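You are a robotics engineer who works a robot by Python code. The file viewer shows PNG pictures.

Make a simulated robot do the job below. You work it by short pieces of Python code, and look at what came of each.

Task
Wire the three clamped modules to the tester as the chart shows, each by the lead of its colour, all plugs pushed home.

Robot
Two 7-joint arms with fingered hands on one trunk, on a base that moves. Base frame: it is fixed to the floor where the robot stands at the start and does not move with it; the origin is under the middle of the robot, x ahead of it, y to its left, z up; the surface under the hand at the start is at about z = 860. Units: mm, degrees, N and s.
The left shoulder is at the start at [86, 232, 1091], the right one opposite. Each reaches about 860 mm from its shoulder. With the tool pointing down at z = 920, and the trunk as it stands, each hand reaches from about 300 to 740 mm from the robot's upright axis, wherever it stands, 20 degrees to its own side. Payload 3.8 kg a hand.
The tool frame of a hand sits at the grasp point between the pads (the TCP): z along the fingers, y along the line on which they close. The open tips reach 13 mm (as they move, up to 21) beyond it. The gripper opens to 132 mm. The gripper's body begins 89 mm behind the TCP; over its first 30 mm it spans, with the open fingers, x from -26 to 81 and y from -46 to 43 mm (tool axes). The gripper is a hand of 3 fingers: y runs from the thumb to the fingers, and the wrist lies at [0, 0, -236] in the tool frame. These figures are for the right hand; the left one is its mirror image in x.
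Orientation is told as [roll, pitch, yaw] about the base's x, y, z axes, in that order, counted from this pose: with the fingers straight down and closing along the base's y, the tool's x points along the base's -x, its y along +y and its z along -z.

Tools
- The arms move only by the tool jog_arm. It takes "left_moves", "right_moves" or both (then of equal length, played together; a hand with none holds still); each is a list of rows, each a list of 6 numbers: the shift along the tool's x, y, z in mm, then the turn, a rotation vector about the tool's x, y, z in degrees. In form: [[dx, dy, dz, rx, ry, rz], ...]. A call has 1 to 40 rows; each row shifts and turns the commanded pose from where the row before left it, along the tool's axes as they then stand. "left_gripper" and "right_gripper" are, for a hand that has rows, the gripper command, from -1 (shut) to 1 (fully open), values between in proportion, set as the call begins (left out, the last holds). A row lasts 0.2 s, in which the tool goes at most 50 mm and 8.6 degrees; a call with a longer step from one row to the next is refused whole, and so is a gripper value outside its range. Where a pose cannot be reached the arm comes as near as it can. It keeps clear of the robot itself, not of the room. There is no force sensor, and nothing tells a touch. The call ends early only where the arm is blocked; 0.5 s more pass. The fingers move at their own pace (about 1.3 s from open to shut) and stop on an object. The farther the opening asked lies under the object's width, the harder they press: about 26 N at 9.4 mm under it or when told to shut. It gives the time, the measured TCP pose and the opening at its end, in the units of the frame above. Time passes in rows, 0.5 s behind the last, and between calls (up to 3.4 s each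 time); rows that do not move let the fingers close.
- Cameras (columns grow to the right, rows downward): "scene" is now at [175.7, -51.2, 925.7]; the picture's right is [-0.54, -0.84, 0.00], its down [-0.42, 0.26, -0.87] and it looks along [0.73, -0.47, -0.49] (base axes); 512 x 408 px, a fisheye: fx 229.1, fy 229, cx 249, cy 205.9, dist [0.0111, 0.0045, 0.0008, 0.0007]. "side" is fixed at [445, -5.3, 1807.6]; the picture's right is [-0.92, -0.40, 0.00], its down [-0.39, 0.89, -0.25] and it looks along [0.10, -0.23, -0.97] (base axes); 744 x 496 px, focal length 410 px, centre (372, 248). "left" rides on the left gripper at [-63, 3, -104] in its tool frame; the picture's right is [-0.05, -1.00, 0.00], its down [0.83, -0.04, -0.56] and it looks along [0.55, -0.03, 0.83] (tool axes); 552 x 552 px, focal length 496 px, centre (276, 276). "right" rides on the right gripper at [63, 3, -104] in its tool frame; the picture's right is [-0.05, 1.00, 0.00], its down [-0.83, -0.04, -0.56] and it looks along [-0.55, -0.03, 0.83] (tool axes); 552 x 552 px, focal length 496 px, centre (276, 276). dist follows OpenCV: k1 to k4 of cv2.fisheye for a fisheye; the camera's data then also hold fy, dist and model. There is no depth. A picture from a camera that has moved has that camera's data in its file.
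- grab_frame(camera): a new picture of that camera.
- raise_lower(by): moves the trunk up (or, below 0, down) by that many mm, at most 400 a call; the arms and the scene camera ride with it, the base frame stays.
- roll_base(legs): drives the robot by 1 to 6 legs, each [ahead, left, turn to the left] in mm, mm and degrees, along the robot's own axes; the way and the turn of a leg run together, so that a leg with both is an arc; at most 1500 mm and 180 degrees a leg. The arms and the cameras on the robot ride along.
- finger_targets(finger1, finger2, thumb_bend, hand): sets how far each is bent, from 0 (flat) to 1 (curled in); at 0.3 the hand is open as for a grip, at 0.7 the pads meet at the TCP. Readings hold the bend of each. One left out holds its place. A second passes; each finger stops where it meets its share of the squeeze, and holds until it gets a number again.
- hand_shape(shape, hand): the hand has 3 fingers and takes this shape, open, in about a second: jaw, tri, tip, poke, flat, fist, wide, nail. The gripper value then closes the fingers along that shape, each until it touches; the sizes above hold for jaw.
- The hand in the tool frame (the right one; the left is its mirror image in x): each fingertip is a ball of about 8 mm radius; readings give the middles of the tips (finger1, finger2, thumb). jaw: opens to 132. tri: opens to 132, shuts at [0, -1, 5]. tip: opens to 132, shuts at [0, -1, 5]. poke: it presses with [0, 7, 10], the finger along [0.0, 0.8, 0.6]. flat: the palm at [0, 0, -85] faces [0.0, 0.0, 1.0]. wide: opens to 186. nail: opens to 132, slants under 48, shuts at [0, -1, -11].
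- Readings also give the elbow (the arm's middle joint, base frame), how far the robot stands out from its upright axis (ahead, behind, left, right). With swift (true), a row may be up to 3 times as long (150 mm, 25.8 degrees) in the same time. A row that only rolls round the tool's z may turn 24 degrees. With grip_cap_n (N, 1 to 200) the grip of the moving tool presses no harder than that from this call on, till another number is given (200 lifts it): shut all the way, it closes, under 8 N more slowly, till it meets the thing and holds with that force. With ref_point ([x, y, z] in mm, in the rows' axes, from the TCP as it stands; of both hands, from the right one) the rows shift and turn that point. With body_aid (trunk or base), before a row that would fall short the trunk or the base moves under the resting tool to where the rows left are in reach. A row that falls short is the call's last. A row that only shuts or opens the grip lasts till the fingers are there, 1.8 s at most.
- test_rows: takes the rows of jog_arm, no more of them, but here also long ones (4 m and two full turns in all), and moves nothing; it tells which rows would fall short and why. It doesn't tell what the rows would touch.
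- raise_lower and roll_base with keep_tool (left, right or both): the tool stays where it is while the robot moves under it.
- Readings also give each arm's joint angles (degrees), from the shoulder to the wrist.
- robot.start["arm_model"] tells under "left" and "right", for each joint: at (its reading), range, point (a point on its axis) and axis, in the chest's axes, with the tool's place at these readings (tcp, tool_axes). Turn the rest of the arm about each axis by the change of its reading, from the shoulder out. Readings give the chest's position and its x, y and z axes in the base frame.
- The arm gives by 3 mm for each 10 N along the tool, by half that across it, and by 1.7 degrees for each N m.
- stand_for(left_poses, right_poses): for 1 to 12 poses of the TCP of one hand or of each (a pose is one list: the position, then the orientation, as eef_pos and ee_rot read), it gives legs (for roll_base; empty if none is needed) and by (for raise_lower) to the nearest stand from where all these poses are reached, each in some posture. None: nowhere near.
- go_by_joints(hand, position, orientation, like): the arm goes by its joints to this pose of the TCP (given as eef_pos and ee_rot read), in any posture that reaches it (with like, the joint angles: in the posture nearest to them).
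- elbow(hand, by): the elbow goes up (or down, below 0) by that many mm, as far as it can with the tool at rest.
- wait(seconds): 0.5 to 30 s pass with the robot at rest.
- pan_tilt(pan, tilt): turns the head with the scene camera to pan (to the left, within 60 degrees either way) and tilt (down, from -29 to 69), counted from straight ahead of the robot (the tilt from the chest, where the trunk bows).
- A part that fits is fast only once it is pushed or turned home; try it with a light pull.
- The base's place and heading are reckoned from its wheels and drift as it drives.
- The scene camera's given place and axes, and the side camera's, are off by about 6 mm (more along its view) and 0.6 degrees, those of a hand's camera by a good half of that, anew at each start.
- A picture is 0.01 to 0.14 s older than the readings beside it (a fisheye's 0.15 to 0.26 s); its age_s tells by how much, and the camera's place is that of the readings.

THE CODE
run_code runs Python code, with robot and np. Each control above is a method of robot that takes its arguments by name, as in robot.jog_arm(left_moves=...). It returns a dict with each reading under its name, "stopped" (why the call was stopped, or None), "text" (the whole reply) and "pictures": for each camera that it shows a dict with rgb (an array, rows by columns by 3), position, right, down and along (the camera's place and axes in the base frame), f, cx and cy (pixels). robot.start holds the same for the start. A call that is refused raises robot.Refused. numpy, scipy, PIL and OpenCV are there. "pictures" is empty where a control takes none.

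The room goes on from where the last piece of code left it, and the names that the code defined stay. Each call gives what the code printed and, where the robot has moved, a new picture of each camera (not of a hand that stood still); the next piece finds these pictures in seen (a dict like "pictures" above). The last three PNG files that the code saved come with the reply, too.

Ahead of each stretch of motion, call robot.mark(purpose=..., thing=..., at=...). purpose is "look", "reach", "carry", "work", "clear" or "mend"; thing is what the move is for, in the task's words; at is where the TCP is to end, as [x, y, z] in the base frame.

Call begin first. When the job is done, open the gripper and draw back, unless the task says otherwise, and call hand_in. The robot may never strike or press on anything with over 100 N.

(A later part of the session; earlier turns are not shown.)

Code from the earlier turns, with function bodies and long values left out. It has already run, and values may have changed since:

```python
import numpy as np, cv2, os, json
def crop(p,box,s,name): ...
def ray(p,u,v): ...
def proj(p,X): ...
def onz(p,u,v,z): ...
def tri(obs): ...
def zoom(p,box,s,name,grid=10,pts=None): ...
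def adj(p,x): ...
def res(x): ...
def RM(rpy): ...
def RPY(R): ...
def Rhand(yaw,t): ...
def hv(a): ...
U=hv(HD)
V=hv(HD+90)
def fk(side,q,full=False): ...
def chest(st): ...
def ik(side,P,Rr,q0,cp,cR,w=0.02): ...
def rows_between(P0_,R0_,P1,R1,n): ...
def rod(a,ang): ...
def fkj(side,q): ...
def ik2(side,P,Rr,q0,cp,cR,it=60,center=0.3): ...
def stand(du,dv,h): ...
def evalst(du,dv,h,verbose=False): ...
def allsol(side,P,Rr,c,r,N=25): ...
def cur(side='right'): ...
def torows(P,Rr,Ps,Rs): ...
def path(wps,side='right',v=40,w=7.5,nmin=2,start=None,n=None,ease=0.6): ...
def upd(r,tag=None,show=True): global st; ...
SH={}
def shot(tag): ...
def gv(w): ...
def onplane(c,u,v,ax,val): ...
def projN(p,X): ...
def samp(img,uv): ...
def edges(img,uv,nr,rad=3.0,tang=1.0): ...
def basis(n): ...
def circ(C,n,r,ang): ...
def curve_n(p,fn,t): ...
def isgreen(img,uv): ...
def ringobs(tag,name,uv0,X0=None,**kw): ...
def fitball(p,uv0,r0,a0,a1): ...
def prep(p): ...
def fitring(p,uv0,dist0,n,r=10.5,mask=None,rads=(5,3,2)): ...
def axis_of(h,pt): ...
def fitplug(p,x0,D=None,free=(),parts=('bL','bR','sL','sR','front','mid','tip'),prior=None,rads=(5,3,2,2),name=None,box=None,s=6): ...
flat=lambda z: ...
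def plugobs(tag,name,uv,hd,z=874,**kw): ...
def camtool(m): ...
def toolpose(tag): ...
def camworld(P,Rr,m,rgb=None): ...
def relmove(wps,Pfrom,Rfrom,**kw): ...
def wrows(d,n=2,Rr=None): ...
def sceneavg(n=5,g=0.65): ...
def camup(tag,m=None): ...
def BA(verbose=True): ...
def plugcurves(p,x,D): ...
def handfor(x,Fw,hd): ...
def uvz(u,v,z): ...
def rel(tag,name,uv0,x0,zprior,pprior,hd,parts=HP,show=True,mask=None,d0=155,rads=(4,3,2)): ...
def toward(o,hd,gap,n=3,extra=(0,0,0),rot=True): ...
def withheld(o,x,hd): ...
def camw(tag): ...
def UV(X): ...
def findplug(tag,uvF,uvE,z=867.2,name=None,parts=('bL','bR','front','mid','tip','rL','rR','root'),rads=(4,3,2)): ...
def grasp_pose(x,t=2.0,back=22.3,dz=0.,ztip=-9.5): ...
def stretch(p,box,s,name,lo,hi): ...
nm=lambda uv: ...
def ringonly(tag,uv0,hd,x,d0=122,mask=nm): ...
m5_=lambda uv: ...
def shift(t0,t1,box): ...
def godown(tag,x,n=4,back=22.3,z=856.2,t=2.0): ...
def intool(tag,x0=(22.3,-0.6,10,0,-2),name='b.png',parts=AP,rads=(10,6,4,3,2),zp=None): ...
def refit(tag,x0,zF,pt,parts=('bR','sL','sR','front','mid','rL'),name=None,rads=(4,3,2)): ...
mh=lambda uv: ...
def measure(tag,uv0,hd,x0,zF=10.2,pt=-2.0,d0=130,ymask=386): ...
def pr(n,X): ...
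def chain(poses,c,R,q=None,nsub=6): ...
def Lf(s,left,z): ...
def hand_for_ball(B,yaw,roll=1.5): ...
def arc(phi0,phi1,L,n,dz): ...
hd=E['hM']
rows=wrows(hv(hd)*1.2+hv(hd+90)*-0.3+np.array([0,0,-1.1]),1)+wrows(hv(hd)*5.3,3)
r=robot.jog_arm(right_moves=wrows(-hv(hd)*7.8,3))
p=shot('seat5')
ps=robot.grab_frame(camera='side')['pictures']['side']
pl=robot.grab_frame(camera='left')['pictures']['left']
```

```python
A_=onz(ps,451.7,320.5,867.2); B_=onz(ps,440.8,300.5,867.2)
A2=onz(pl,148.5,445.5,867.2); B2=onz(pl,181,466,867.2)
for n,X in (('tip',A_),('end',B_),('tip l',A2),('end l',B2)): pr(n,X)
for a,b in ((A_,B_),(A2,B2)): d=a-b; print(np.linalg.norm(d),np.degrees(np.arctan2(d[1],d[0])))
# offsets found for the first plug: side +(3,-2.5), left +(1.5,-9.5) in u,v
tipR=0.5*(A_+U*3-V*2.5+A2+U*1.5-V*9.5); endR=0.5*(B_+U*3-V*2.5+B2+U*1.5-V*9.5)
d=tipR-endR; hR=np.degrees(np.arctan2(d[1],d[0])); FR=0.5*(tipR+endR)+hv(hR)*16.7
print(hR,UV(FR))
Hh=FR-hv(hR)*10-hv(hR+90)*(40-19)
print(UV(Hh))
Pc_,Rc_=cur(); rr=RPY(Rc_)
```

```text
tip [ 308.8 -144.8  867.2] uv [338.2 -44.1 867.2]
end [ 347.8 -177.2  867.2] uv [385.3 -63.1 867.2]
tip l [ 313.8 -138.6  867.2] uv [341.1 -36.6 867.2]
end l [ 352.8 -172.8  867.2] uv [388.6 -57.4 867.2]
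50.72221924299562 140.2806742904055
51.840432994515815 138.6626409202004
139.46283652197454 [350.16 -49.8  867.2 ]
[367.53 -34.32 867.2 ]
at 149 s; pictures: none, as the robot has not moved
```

```python
goal=uvz(622,-108,938)
robot.mark(purpose='clear',thing='yellow plug in E1',at=[float(v) for v in goal])
r=robot.jog_arm(right_moves=[[0]*6],right_gripper=gv(26)); upd(r,'o7')
Pc_,Rc_=cur(); rr=RPY(Rc_)
hov=[Hh[0],Hh[1],905,0,0,hR]
wps=[list(Pc_+np.array([0,0,22.]))+list(rr), list(Pc_-hv(hd)*18+np.array([0,0,36.]))+[0,-1.8,rr[2]+3], list(goal)+[0,-1.5,rr[2]+14],
     list(uvz(490,-72,933))+[0,-0.5,72],hov]
rows=relmove(wps,Pc_,Rc_,v=30,w=7.8)
print(len(rows)); print(np.round(rows,1))
t=robot.test_rows(right_moves=rows); print(t['text'][:200])
```

```text
o7 stopped None t 150.4 pos [600.1, -308.2, 898.9] [-0.1, -2.2, -8.9] w 26.6 q [112.2, 66.9, -76.4, 77.9, 96.3, -89.6, -44.7] tips [[11.8, 21.1, -10.8], [-11.2, 21.0, -10.2], [-0.4, -22.0, -12.5]]
21
[[ -0.7  -0.  -17.7   0.    0.    0. ]
 [ 15.5   2.4 -18.5  -0.2   0.4  -2.6]
 [ 18.3   5.7  -3.8  -0.2   0.2  -7.5]
 [ 15.1   8.4  -0.7  -0.2   0.2  -8.2]
 [ 13.1  10.7  -0.1  -0.2   0.2  -7.9]
 [ 10.9  12.5   0.1  -0.2   0.1  -7.9]
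 [  8.6  13.9   0.3  -0.1   0.1  -7.9]
 [  6.3  14.9   0.5  -0.1   0.1  -7.9]
 [  3.9  15.5   0.7  -0.1   0.1  -7.9]
 [  1.7  15.7   0.8  -0.1   0.1  -7.9]
 [ -0.5  15.7   0.9  -0.1   0.1  -7.9]
 [ -2.5  15.4   1.   -0.1   0.1  -7.9]
 [ -4.5  14.9   1.5  -0.1   0.1  -7.9]
 [ -6.5  14.    2.2  -0.1   0.1  -7.9]
 [ -8.3  12.8   2.8  -0.    0.1  -7.9]
 [-10.   11.4   3.3  -0.    0.1  -7.9]
 [-11.4   9.8   3.7  -0.    0.1  -7.9]
 [-12.6   8.    4.1  -0.    0.1  -7.9]
 [-13.4   6.1   4.3  -0.    0.   -7.9]
 [-11.9   3.4   3.8  -0.    0.   -6.7]
 [ -7.9   1.3   2.5  -0.    0.   -4.4]]
every row is in reach
right fingertips at the last pose, as now bent (base frame): [[336.0, -170.0, 917.0], [318.0, -154.0, 917.0], [355.0, -129.0, 918.0]]
at 150 s; pictures: scene, right, side
```

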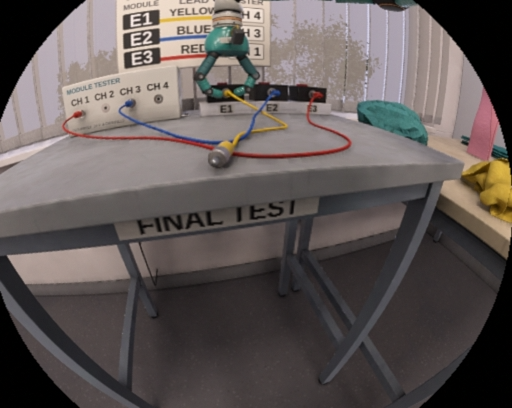

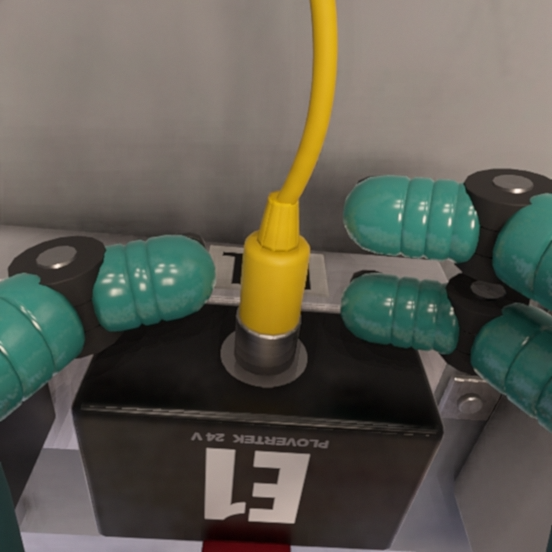

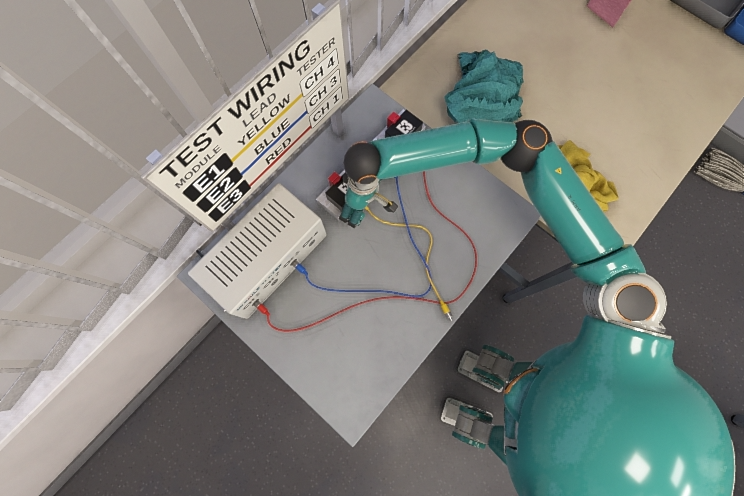

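```python
r=robot.jog_arm(right_moves=rows[:3]); upd(r,'o8')
p=shot('o8')
robot.mark(purpose='reach',thing='yellow lead, second plug',at=[float(v) for v in hov[:3]])
r=robot.jog_arm(right_moves=rows[3:],right_gripper=gv(64)); upd(r,'z1')
p=shot('z1')
c_=camw('z1'); print(proj(c_,FR),proj(c_,FR-hv(hR)*43))
```

```text
o8 stopped None t 151.6 pos [567.0, -297.7, 938.7] [-0.1, -1.6, 1.1] w 26.8 q [114.4, 70.9, -73.2, 86.1, 98.9, -94.3, -49.3] tips [[11.8, 21.1, -10.8], [-11.2, 21.0, -10.2], [-0.4, -22.0, -12.5]]
z1 stopped None t 155.6 pos [340.9, -147.1, 906.5] [0.1, 0.0, 139.4] w 64.5 q [111.7, 63.4, -65.7, 133.6, 101.7, -92.0, -133.2] tips [[11.9, 40.2, -0.1], [-11.9, 39.5, 0.4], [0.2, -40.5, -0.7]]
[342.01 212.04] [344.92  66.13]
at 156 s; pictures: scene, right, side, k_o8.png, k_z1.png
```

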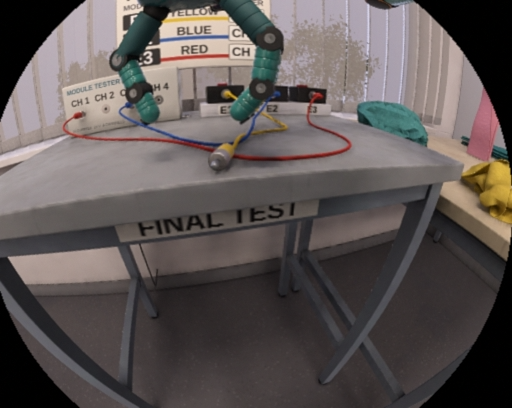

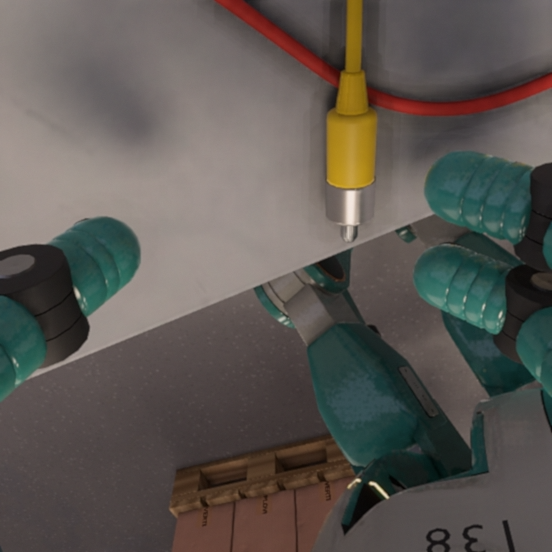

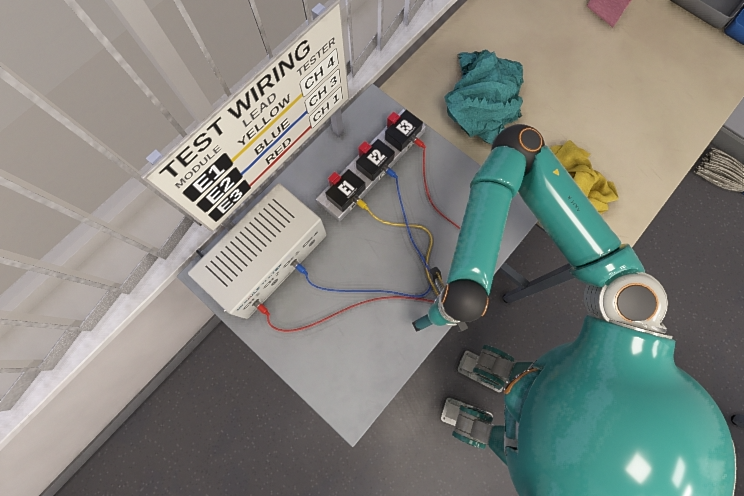

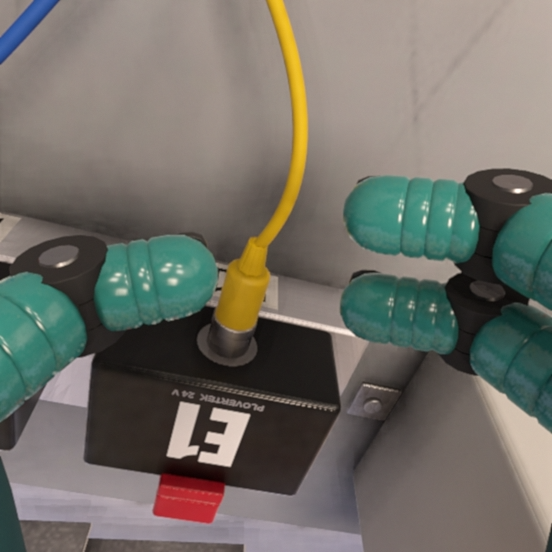

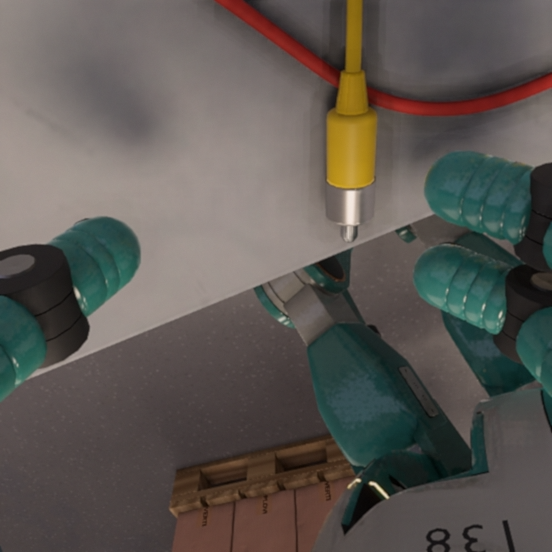

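```python
xz=findplug('z1',(349,214),(353,69),name='a.png')
c_=camw('z1'); C_=np.array(c_['position']); F_=np.array(xz[:3]); k_=(867.0-C_[2])/(F_[2]-C_[2])
FR=C_+(F_-C_)*k_; hR=xz[3]; aR=hv(hR); nR=hv(hR+90)
print(FR,UV(FR),hR)
for k,v in {'r0':(225,0,862.2),'r1':(290,46,862.2),'r2':(335,77,862.2),'r3':(375,97,862.2),'r4':(420,109,862.2),'r5':(470,107,862.2),'r6':(550,82,862.2),'e1':(380,236,860.3),'e2':(100,350,860.3)}.items():
    X=onz(c_,*v); d=X-FR; print(k,np.round(UV(X),1),'s',round(-d@aR,1),'lat',round(d@nR,1))
```

```text
z1 plug [ 315.76 -154.91  866.62  139.84   -0.02] uv [347.91 -51.57 866.62] rms 0.78 len 43.0
[ 315.94 -154.99  867.  ] [348.11 -51.6  867.  ] 139.84467173187278
r0 [417.1 -44.8 862.2] s 61.2 lat -32.6
r1 [399.9 -55.2 862.2] s 49.3 lat -16.4
r2 [387.2 -63.1 862.2] s 40.6 lat -4.3
r3 [377.2 -71.3 862.2] s 34.4 lat 7.1
r4 [368.3 -81.9 862.2] s 30.2 lat 20.2
r5 [362.6 -95.  862.2] s 29.9 lat 34.6
r6 [ 359.5 -116.8  862.2] s 35.4 lat 55.9
e1 [332.6 -57.5 860.3] s -12.1 lat 11.3
e2 [332.5  59.5 860.3] s -56.9 lat -96.8
at 156 s; pictures: a.png
```

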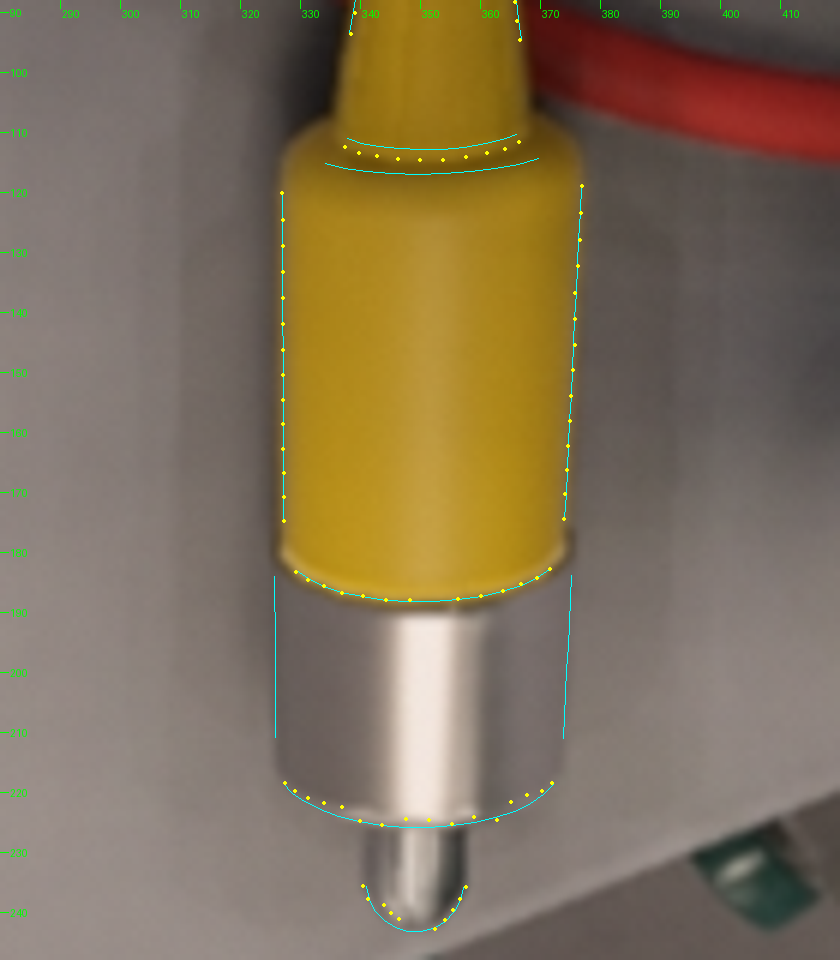

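```python
Pa,Ra=toolpose('z1')
T0=FR-aR*10.0+nR*(18.5-39.9); T0[2]=869.9
T1=T0.copy(); T1[2]=884
rows=relmove([list(T1)+[0,0,hR],list(T0)+[0,0,hR]],Pa,Ra,n=4)
print(np.round(rows,1))
robot.mark(purpose='reach',thing='side of the second yellow plug',at=[float(v) for v in T0])
r=robot.jog_arm(right_moves=rows); upd(r,'z2')
p=shot('z2')
Pa,Ra=toolpose('z2')
for tp in SH['z2']['tips']:
    X=Pa+Ra@tp; d=X-FR; print('s',round(-d@aR,1),'lat',round(d@nR,1),'z',round(X[2],1))
```

```text
[[-2.   0.2  7.1  0.1  0.  -0.2]
 [-2.1  0.2 11.3  0.1  0.  -0.2]
 [-0.2  0.  11.4  0.   0.  -0. ]
 [ 0.   0.   7.3  0.   0.   0. ]]
z2 stopped None t 156.9 pos [335.7, -143.8, 868.6] [-0.2, -0.1, 140.1] w 64.4 q [107.4, 62.0, -68.4, 135.5, 95.0, -89.6, -132.1] tips [[11.9, 40.2, -0.1], [-11.9, 39.5, 0.4], [0.2, -40.5, -0.7]]
s 20.5 lat 19.0 z 869.7
s -3.3 lat 18.4 z 869.2
s 8.4 lat -61.6 z 870.4
at 157 s; pictures: scene, right, side, k_z2.png
```

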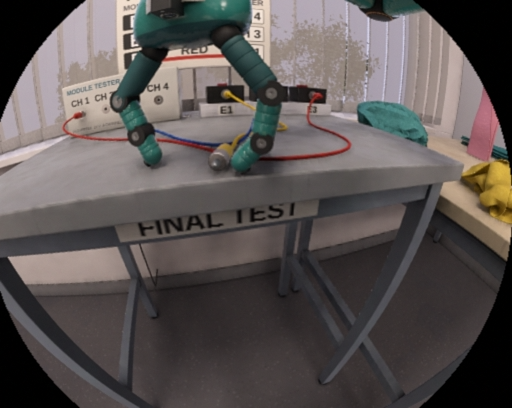

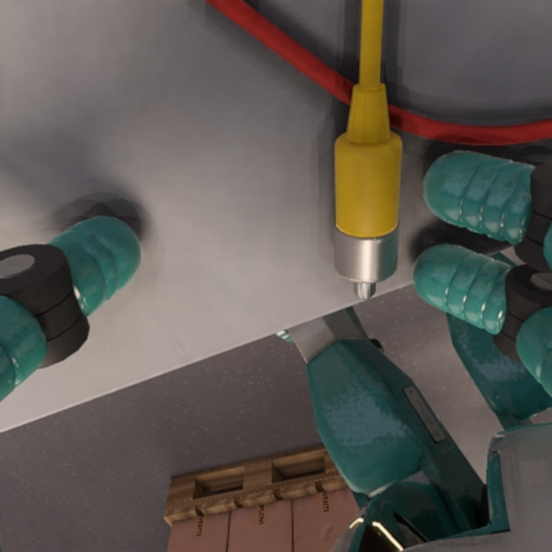

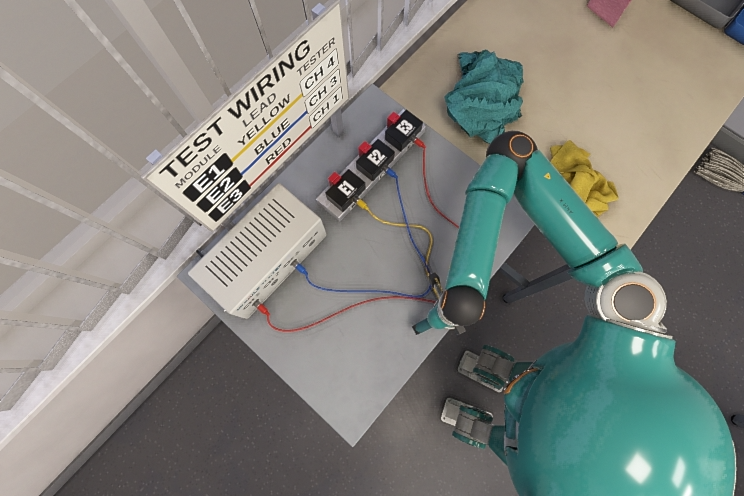

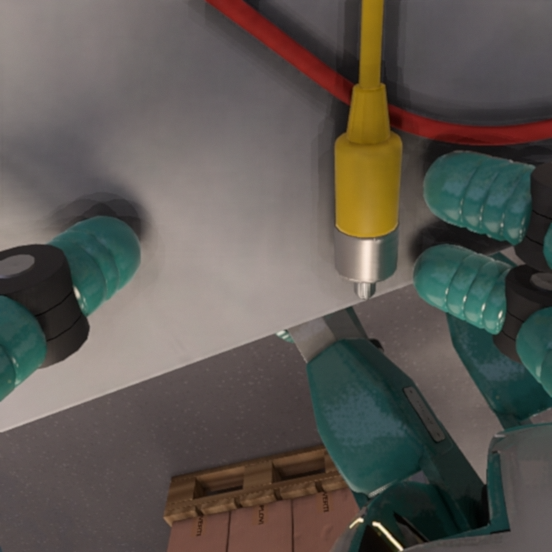

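```python
ds=[-nR*4-aR*2.5,-nR*7-aR*1.0]+[-nR*8]*4+[-nR*4]
robot.mark(purpose='work',thing='slide the second yellow plug off the red cord',at=[float(v) for v in Pa+sum(ds)])
ds+=[nR*3+np.array([0,0,7.]),nR*4-aR*2+np.array([0,0,13.])]
rows=[list(Ra.T@d)+[0,0,0] for d in ds]
r=robot.jog_arm(right_moves=rows); upd(r,'z3')
p=shot('z3')
```

```text
z3 stopped None t 159.2 pos [367.1, -116.9, 889.9] [-0.1, 0.0, 140.1] w 64.1 q [111.6, 57.1, -68.3, 126.5, 97.6, -91.5, -135.1] tips [[11.9, 40.2, -0.1], [-11.9, 39.5, 0.4], [0.2, -40.5, -0.7]]
at 159 s; pictures: scene, right, side, k_z3.png
```

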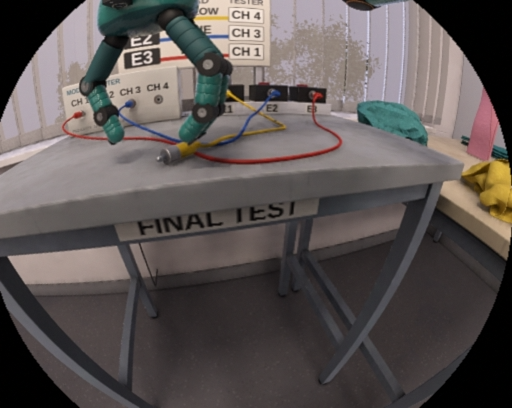

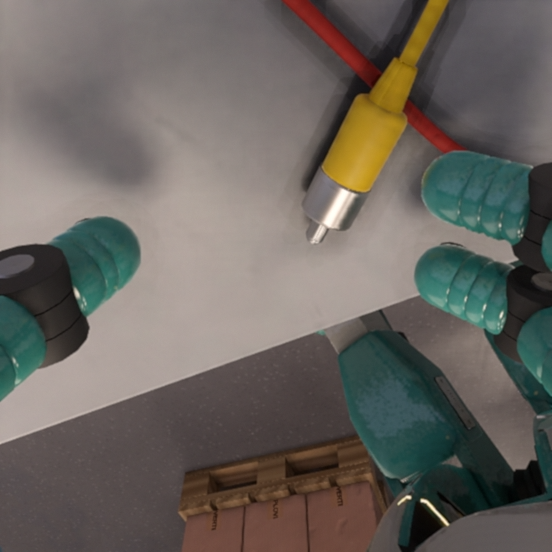

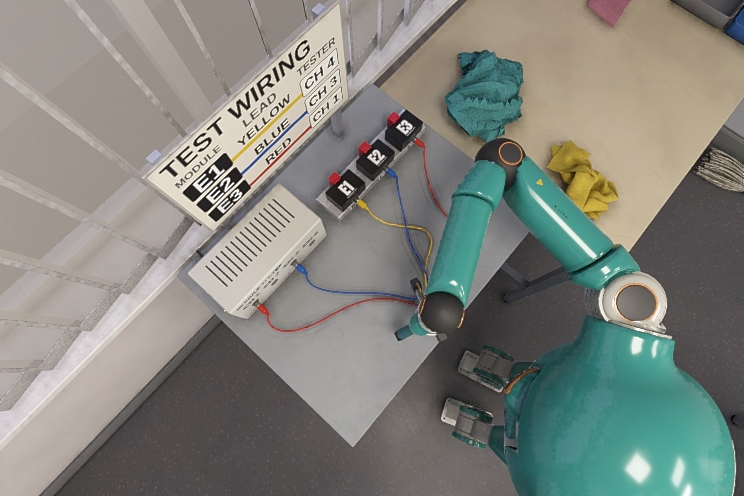

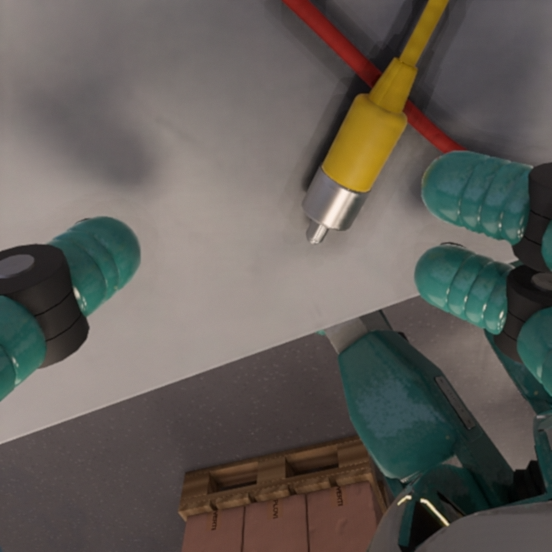

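```python
xz=findplug('z3',(329,212),(406,62),name='a.png')
c_=camw('z3'); C_=np.array(c_['position']); F_=np.array(xz[:3]); k_=(867.0-C_[2])/(F_[2]-C_[2])
FR=C_+(F_-C_)*k_; hR=xz[3]; aR=hv(hR); nR=hv(hR+90)
print(FR,UV(FR),hR)
for k,v in {'r0':(294,0,862.2),'r1':(335,40,862.2),'r2':(372,77,862.2),'r3':(412,113,862.2),'r4':(452,147,862.2),'y':(438,0,866.5),'e1':(410,297,860.3),'e2':(0,444,860.3)}.items():
    X=onz(c_,*v); d=X-FR; print(k,np.round(UV(X),1),'s',round(-d@aR,1),'lat',round(d@nR,1))
pl=robot.grab_frame(camera='left')['pictures']['left']
zoom(pl,(100,380,330,552),4,'b.png',grid=20)
pc=robot.grab_frame(camera='scene')['pictures']['scene']
zoom(pc,(130,100,360,190),4,'c.png',grid=20)
```

```text
z3 plug [ 354.98 -123.05  867.23  114.06   -0.02] uv [375.58  -9.3  867.23] rms 0.82 len 41.6
[ 354.88 -122.98  867.  ] [375.47  -9.27 867.  ] 114.05893630589259
r0 [426.4 -22.5 862.2] s 43.8 lat -29.1
r1 [414.7 -27.9 862.2] s 40.0 lat -16.8
r2 [403.  -33.1 862.2] s 36.1 lat -4.7
r3 [390.4 -39.4 862.2] s 32.4 lat 8.9
r4 [377.3 -46.4 862.2] s 28.9 lat 23.4
y [413.2 -51.1 866.5] s 56.4 lat -0.3
e1 [332.9 -21.9 860.3] s -18.9 lat 40.1
e2 [332.5 151.4 860.3] s -148.4 lat -74.9
at 159 s; pictures: a.png, b.png, c.png
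```

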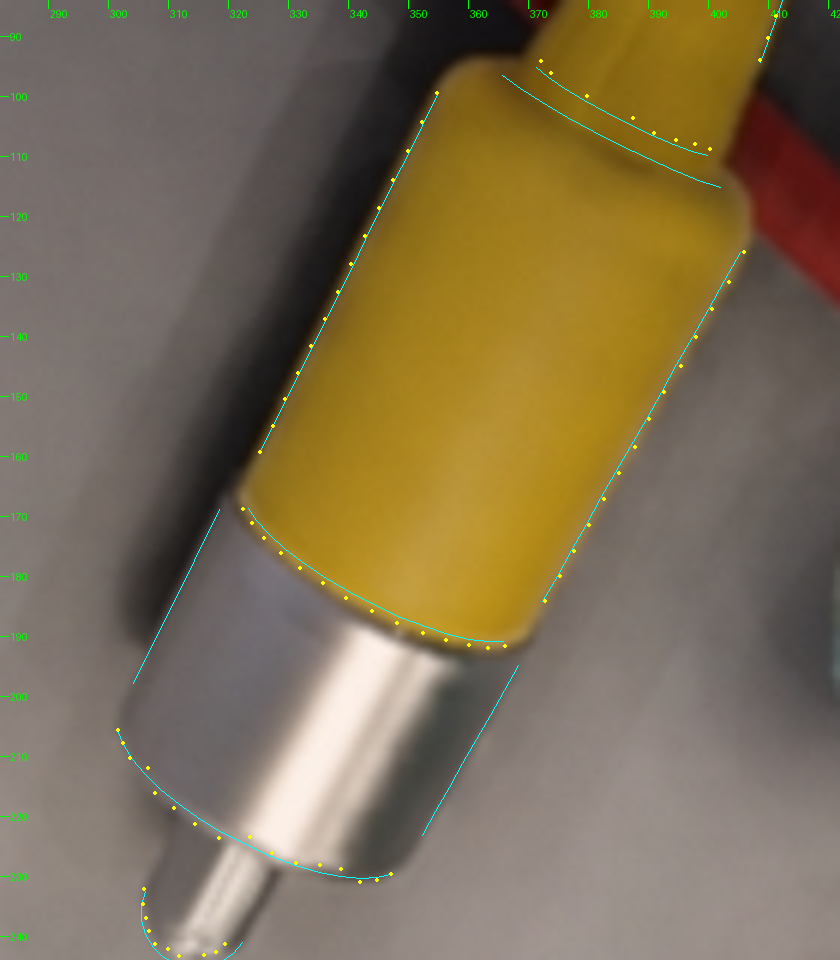

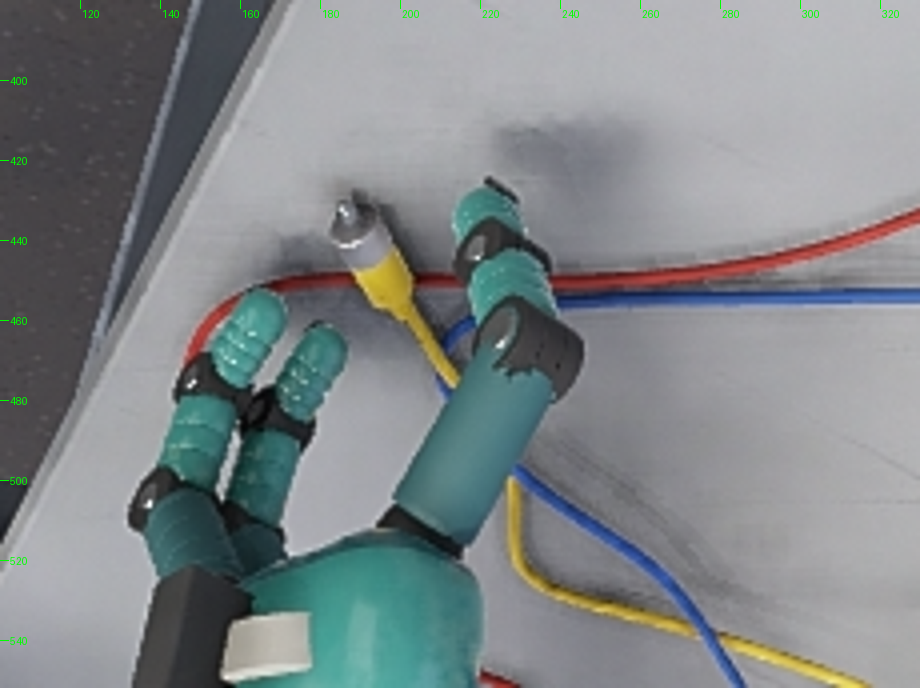

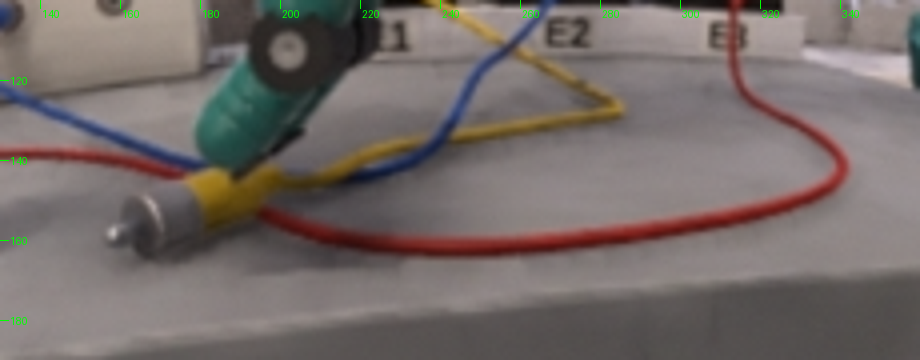

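```python
Pa,Ra=toolpose('z3')
G=FR-aR*7.0
hov=[G[0],G[1],883,0,-2,hR]
mid=[(Pa[0]+G[0])/2,(Pa[1]+G[1])/2,890,0,-1,(RPY(Ra)[2]+hR)/2]
rows=relmove([mid,hov],Pa,Ra,n=6)
print(np.round(rows,1))
Gf=FR-aR*22.5
robot.mark(purpose='reach',thing='yellow lead, second plug',at=[float(Gf[0]),float(Gf[1]),857.0])
r=robot.jog_arm(right_moves=rows,right_gripper=gv(26)); upd(r,'z4')
p=shot('z4')
c_=camw('z4')
xz=findplug('z4',proj(c_,FR),proj(c_,FR-aR*43),name='a.png')
```

```text
[[ 0.1  1.8 -0.1 -0.  -0.2  3. ]
 [ 0.4  2.8 -0.   0.  -0.3  4.6]
 [ 0.7  3.3 -0.   0.1 -0.4  5.4]
 [ 1.   3.2  1.5  0.1 -0.4  5.4]
 [ 1.2  2.6  3.   0.1 -0.4  4.6]
 [ 0.9  1.6  2.3  0.1 -0.2  3. ]]
z4 stopped None t 160.8 pos [357.8, -129.1, 882.4] [-0.2, -1.9, 113.7] w 26.0 q [110.9, 61.0, -69.0, 129.8, 98.1, -88.5, -109.6] tips [[12.1, 20.9, -11.3], [-12.4, 20.4, -11.6], [-0.3, -22.7, -11.8]]
z4 plug [ 355.95 -122.34  867.21  111.72   -0.  ] uv [376.3   -8.33 867.21] rms 0.87 len 42.9
at 161 s; pictures: scene, right, side, k_z4.png, a.png
```

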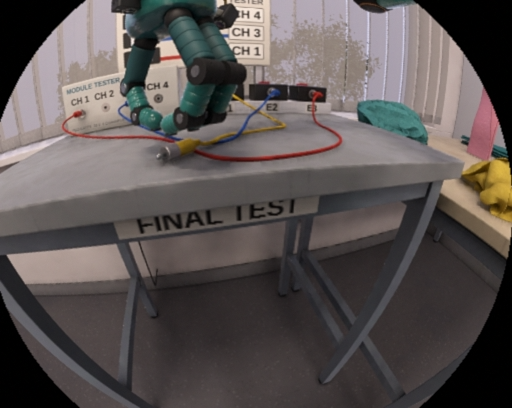

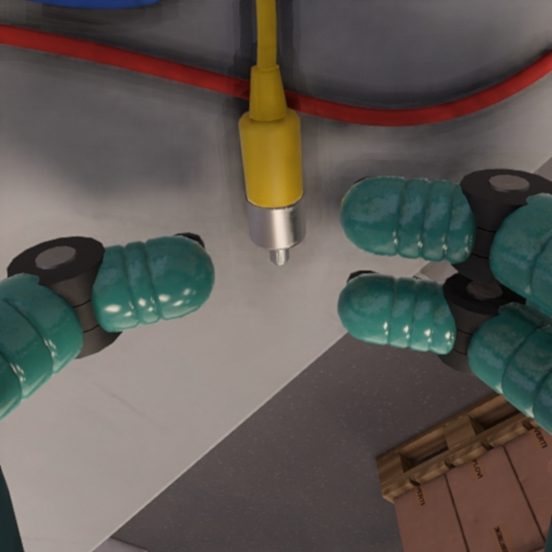

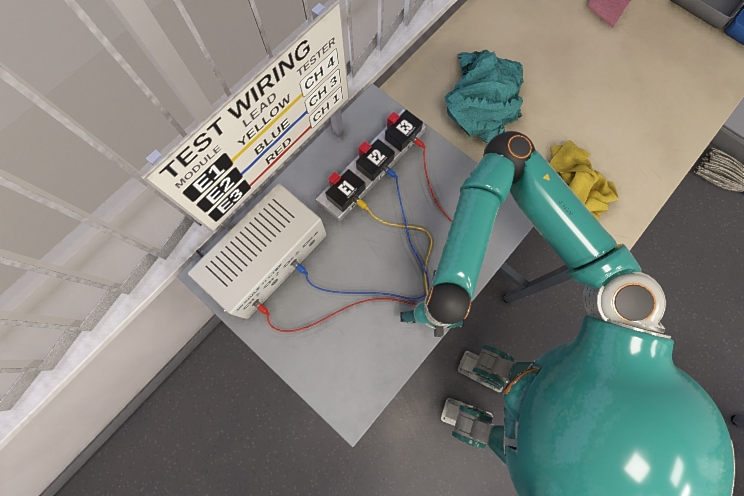

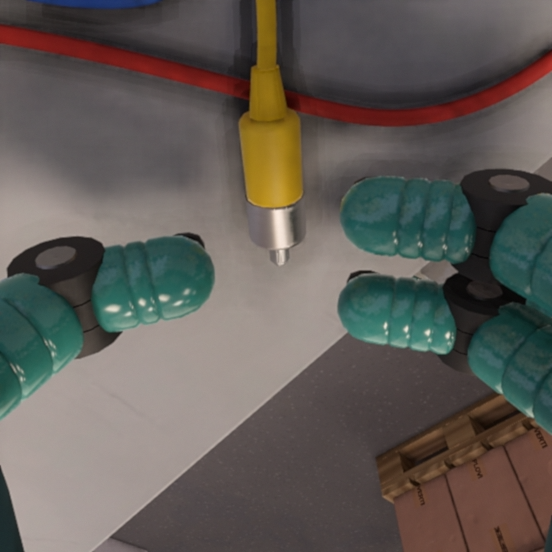

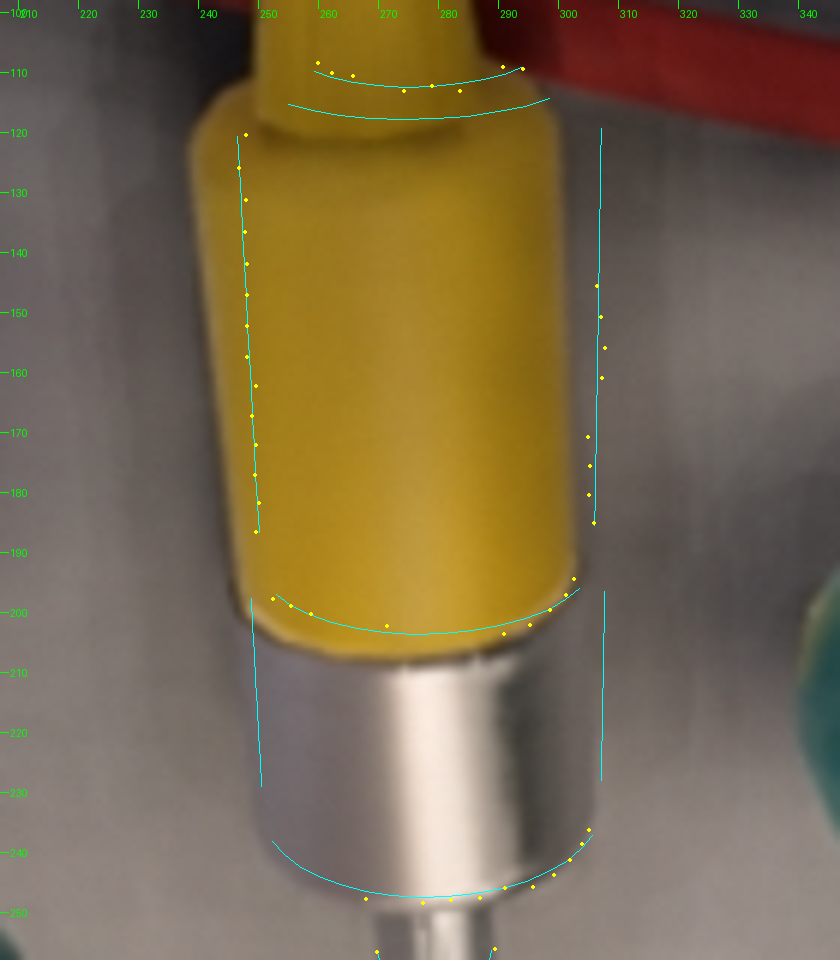

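```python
xz=findplug('z4',(277.8,233.5),(265,70),z=867.5,name='a.png',rads=(8,5,3,2))
c_=camw('z4'); C_=np.array(c_['position']); F_=np.array(xz[:3]); k_=(867.0-C_[2])/(F_[2]-C_[2])
FR=C_+(F_-C_)*k_; hR=xz[3]; aR=hv(hR); nR=hv(hR+90)
print(FR,UV(FR),hR)
for k,v in {'r0':(130,60,862.2),'r1':(200,79,862.2),'r2':(245,90,862.2),'r3':(300,104,862.2),'r4':(350,114,862.2),'r5':(400,118,862.2),'r6':(450,111,862.2),'r7':(500,93,862.2),'blue':(100,0,862.2)}.items():
    X=onz(c_,*v); d=X-FR; print(k,np.round(UV(X),1),'s',round(-d@aR,1),'lat',round(d@nR,1))
```

```text
z4 plug [ 355.79 -121.19  866.18  114.52   -1.97] uv [375.79  -7.29 866.18] rms 0.83 len 41.2
[ 355.96 -121.65  867.  ] [376.1   -7.67 867.  ] 114.52289781857158
r0 [428.6 -20.3 862.2] s 44.7 lat -30.3
r1 [414.  -26.7 862.2] s 39.5 lat -15.3
r2 [404.5 -31.1 862.2] s 36.4 lat -5.3
r3 [392.4 -36.5 862.2] s 32.3 lat 7.3
r4 [381.5 -42.1 862.2] s 29.2 lat 19.2
r5 [371.5 -48.9 862.2] s 27.4 lat 31.1
r6 [363.4 -57.4 862.2] s 28.3 lat 42.9
r7 [357.5 -67.3 862.2] s 31.7 lat 53.9
blue [439.3 -27.  862.2] s 56.8 lat -33.8
at 161 s; pictures: a.png
```

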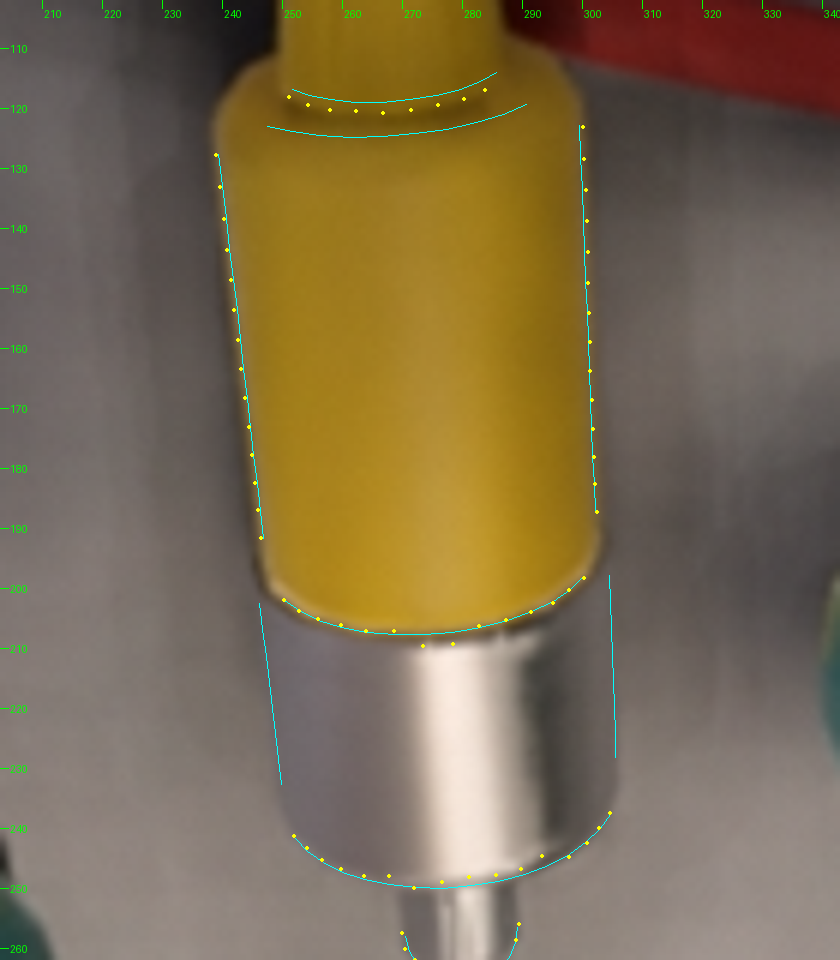

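```python
xg=np.array(list(FR)+[hR,0])
rows=godown('z4',xg,n=4,back=5.5,z=856.6)
print(np.round(rows,1))
r=robot.jog_arm(right_moves=rows); upd(r,'z5')
p=shot('z5')
Pa,Ra=toolpose('z5'); d=Pa-FR; print('s',-d@aR,'lat',d@nR,'z',Pa[2])
```

```text
[[-0.7  0.   4.9 -0.  -0.  -0.4]
 [-0.5  0.   7.8 -0.  -0.  -0.3]
 [ 0.3  0.   7.8 -0.  -0.  -0. ]
 [ 0.2  0.   5.   0.   0.   0. ]]
z5 stopped None t 161.9 pos [356.8, -127.0, 857.7] [0.1, -2.3, 114.5] w 25.5 q [107.9, 60.1, -70.7, 130.1, 94.4, -86.9, -110.3] tips [[12.1, 20.9, -11.3], [-11.8, 20.3, -11.0], [0.0, -22.0, -11.8]]
s 5.826359475131021 lat 1.5305033080363706 z 857.650924307634
at 162 s; pictures: scene, right, side, k_z5.png
```

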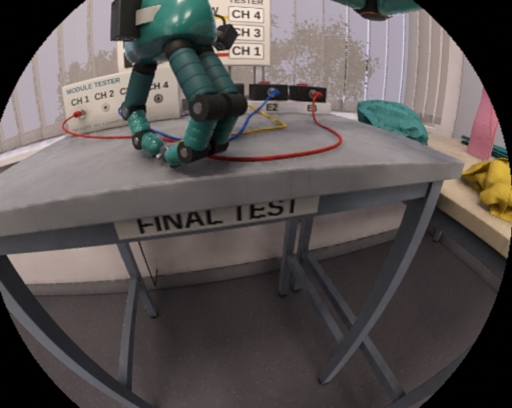

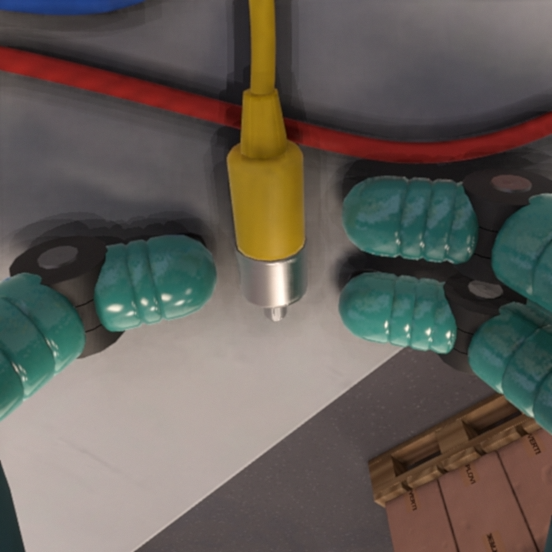

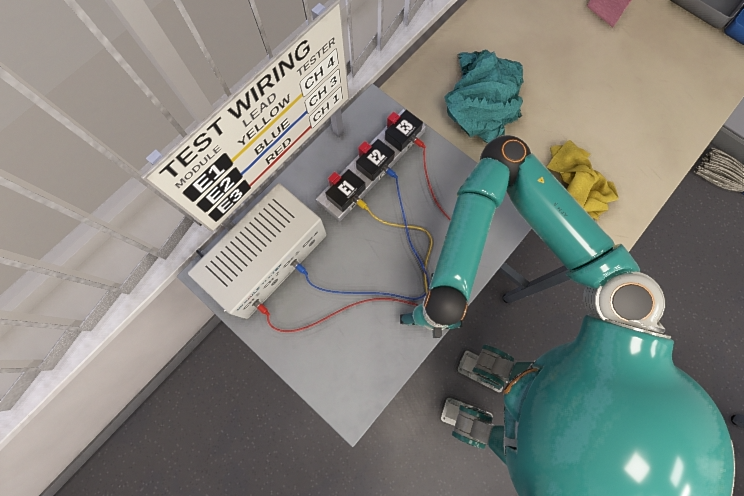

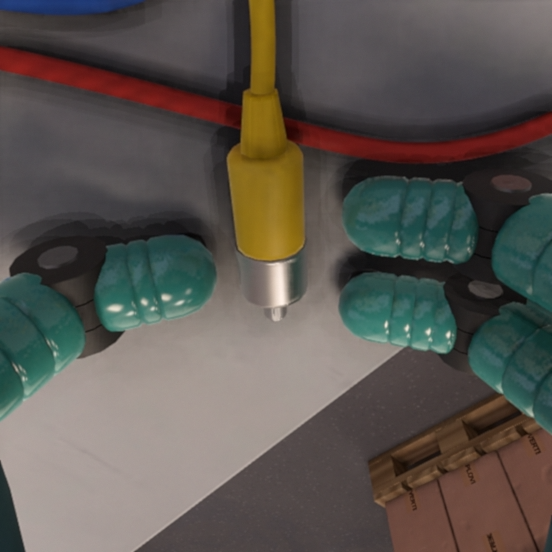

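```python
d=-aR*18.0-nR*0.9
robot.mark(purpose='work',thing='sweep the red cord from beside the yellow plug',at=[float(v) for v in Pa+d])
rows=[list(Ra.T@(d/5))+[0,0,0]]*5
r=robot.jog_arm(right_moves=rows); upd(r,'z6')
p=shot('z6')
Pa,Ra=toolpose('z6'); d=Pa-FR; print('s',-d@aR,'lat',d@nR,'z',Pa[2])
```

```text
z6 stopped None t 163.3 pos [364.2, -143.5, 858.7] [0.1, -2.2, 114.5] w 25.5 q [106.9, 63.1, -70.2, 129.8, 94.6, -86.8, -113.6] tips [[12.6, 21.3, -11.0], [-11.8, 20.3, -11.0], [0.0, -22.0, -11.8]]
s 23.055334653376356 lat 0.9990931098083166 z 858.1089826100451
at 164 s; pictures: scene, right, side, k_z6.png
```

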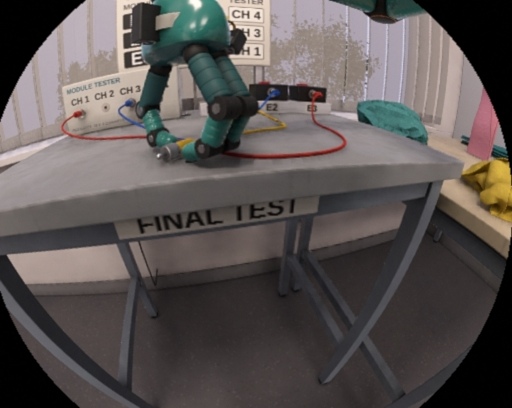

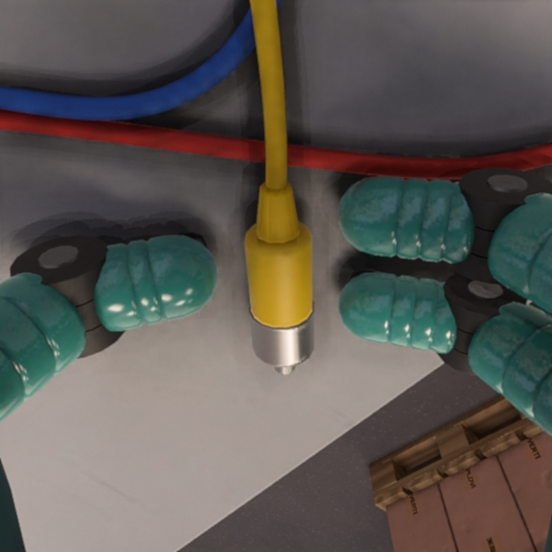

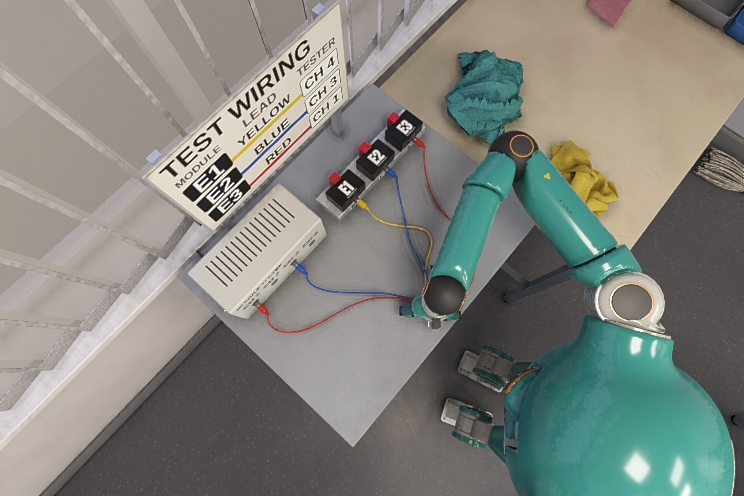

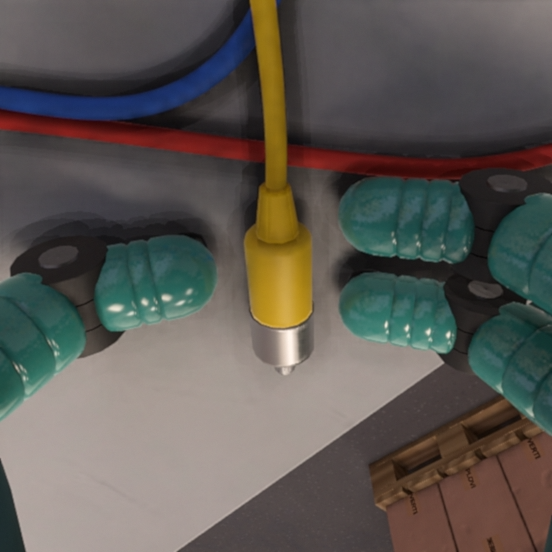

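```python
xt=intool('z6',x0=(24,0,9,0,-2.5))
zoom(SH['z6']['p'],(220,100,552,400),3,'a.png',grid=20)
```

```text
z6 in tool [23.6  -0.17  8.82 -0.57 -5.05] rms 0.60 tcp z 858.1
at 164 s; pictures: b.png, a.png
```

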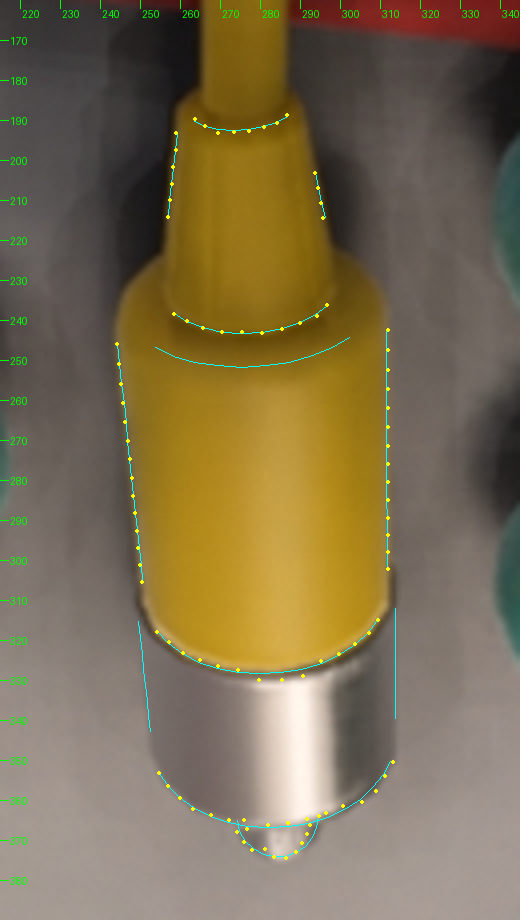

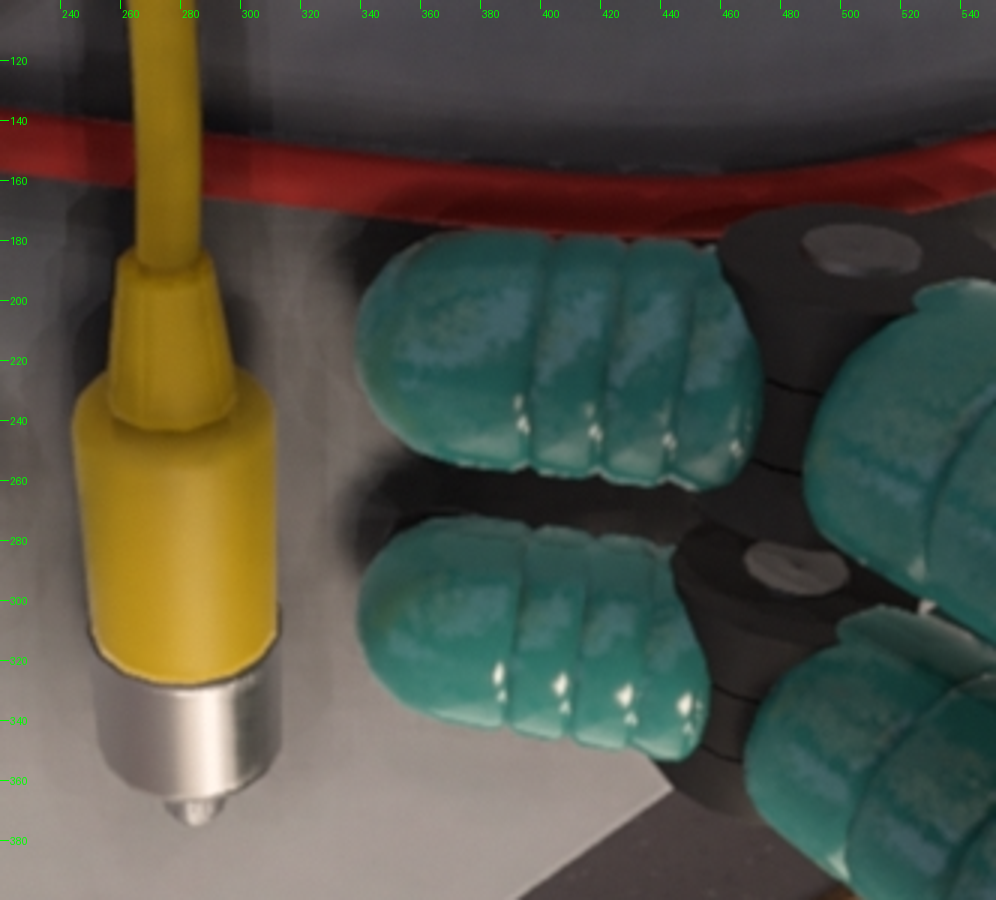

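```python
robot.mark(purpose='reach',thing='yellow lead, second plug',at=[float(v) for v in Pa])
r=robot.jog_arm(right_moves=[[-0.6,0,0.4,0,0,0]]+[[0]*6]*5,right_gripper=-1)
upd(r,'z7')
p=shot('z7')
x=intool('z7',x0=(23.7,-3.2,9.5,-7,-3))
```

```text
z7 stopped None t 166.4 pos [364.4, -142.4, 855.8] [0.1, -2.3, 114.5] w 7.7 q [106.8, 63.0, -70.3, 129.8, 94.4, -86.7, -113.5] tips [[12.2, 9.3, -11.5], [-12.1, 10.4, -10.6], [-0.2, -12.9, -12.9]]
z7 in tool [24.38 -3.54  9.6  -6.99 -5.33] rms 0.67 tcp z 856.1
at 167 s; pictures: scene, right, side, k_z7.png, b.png
```

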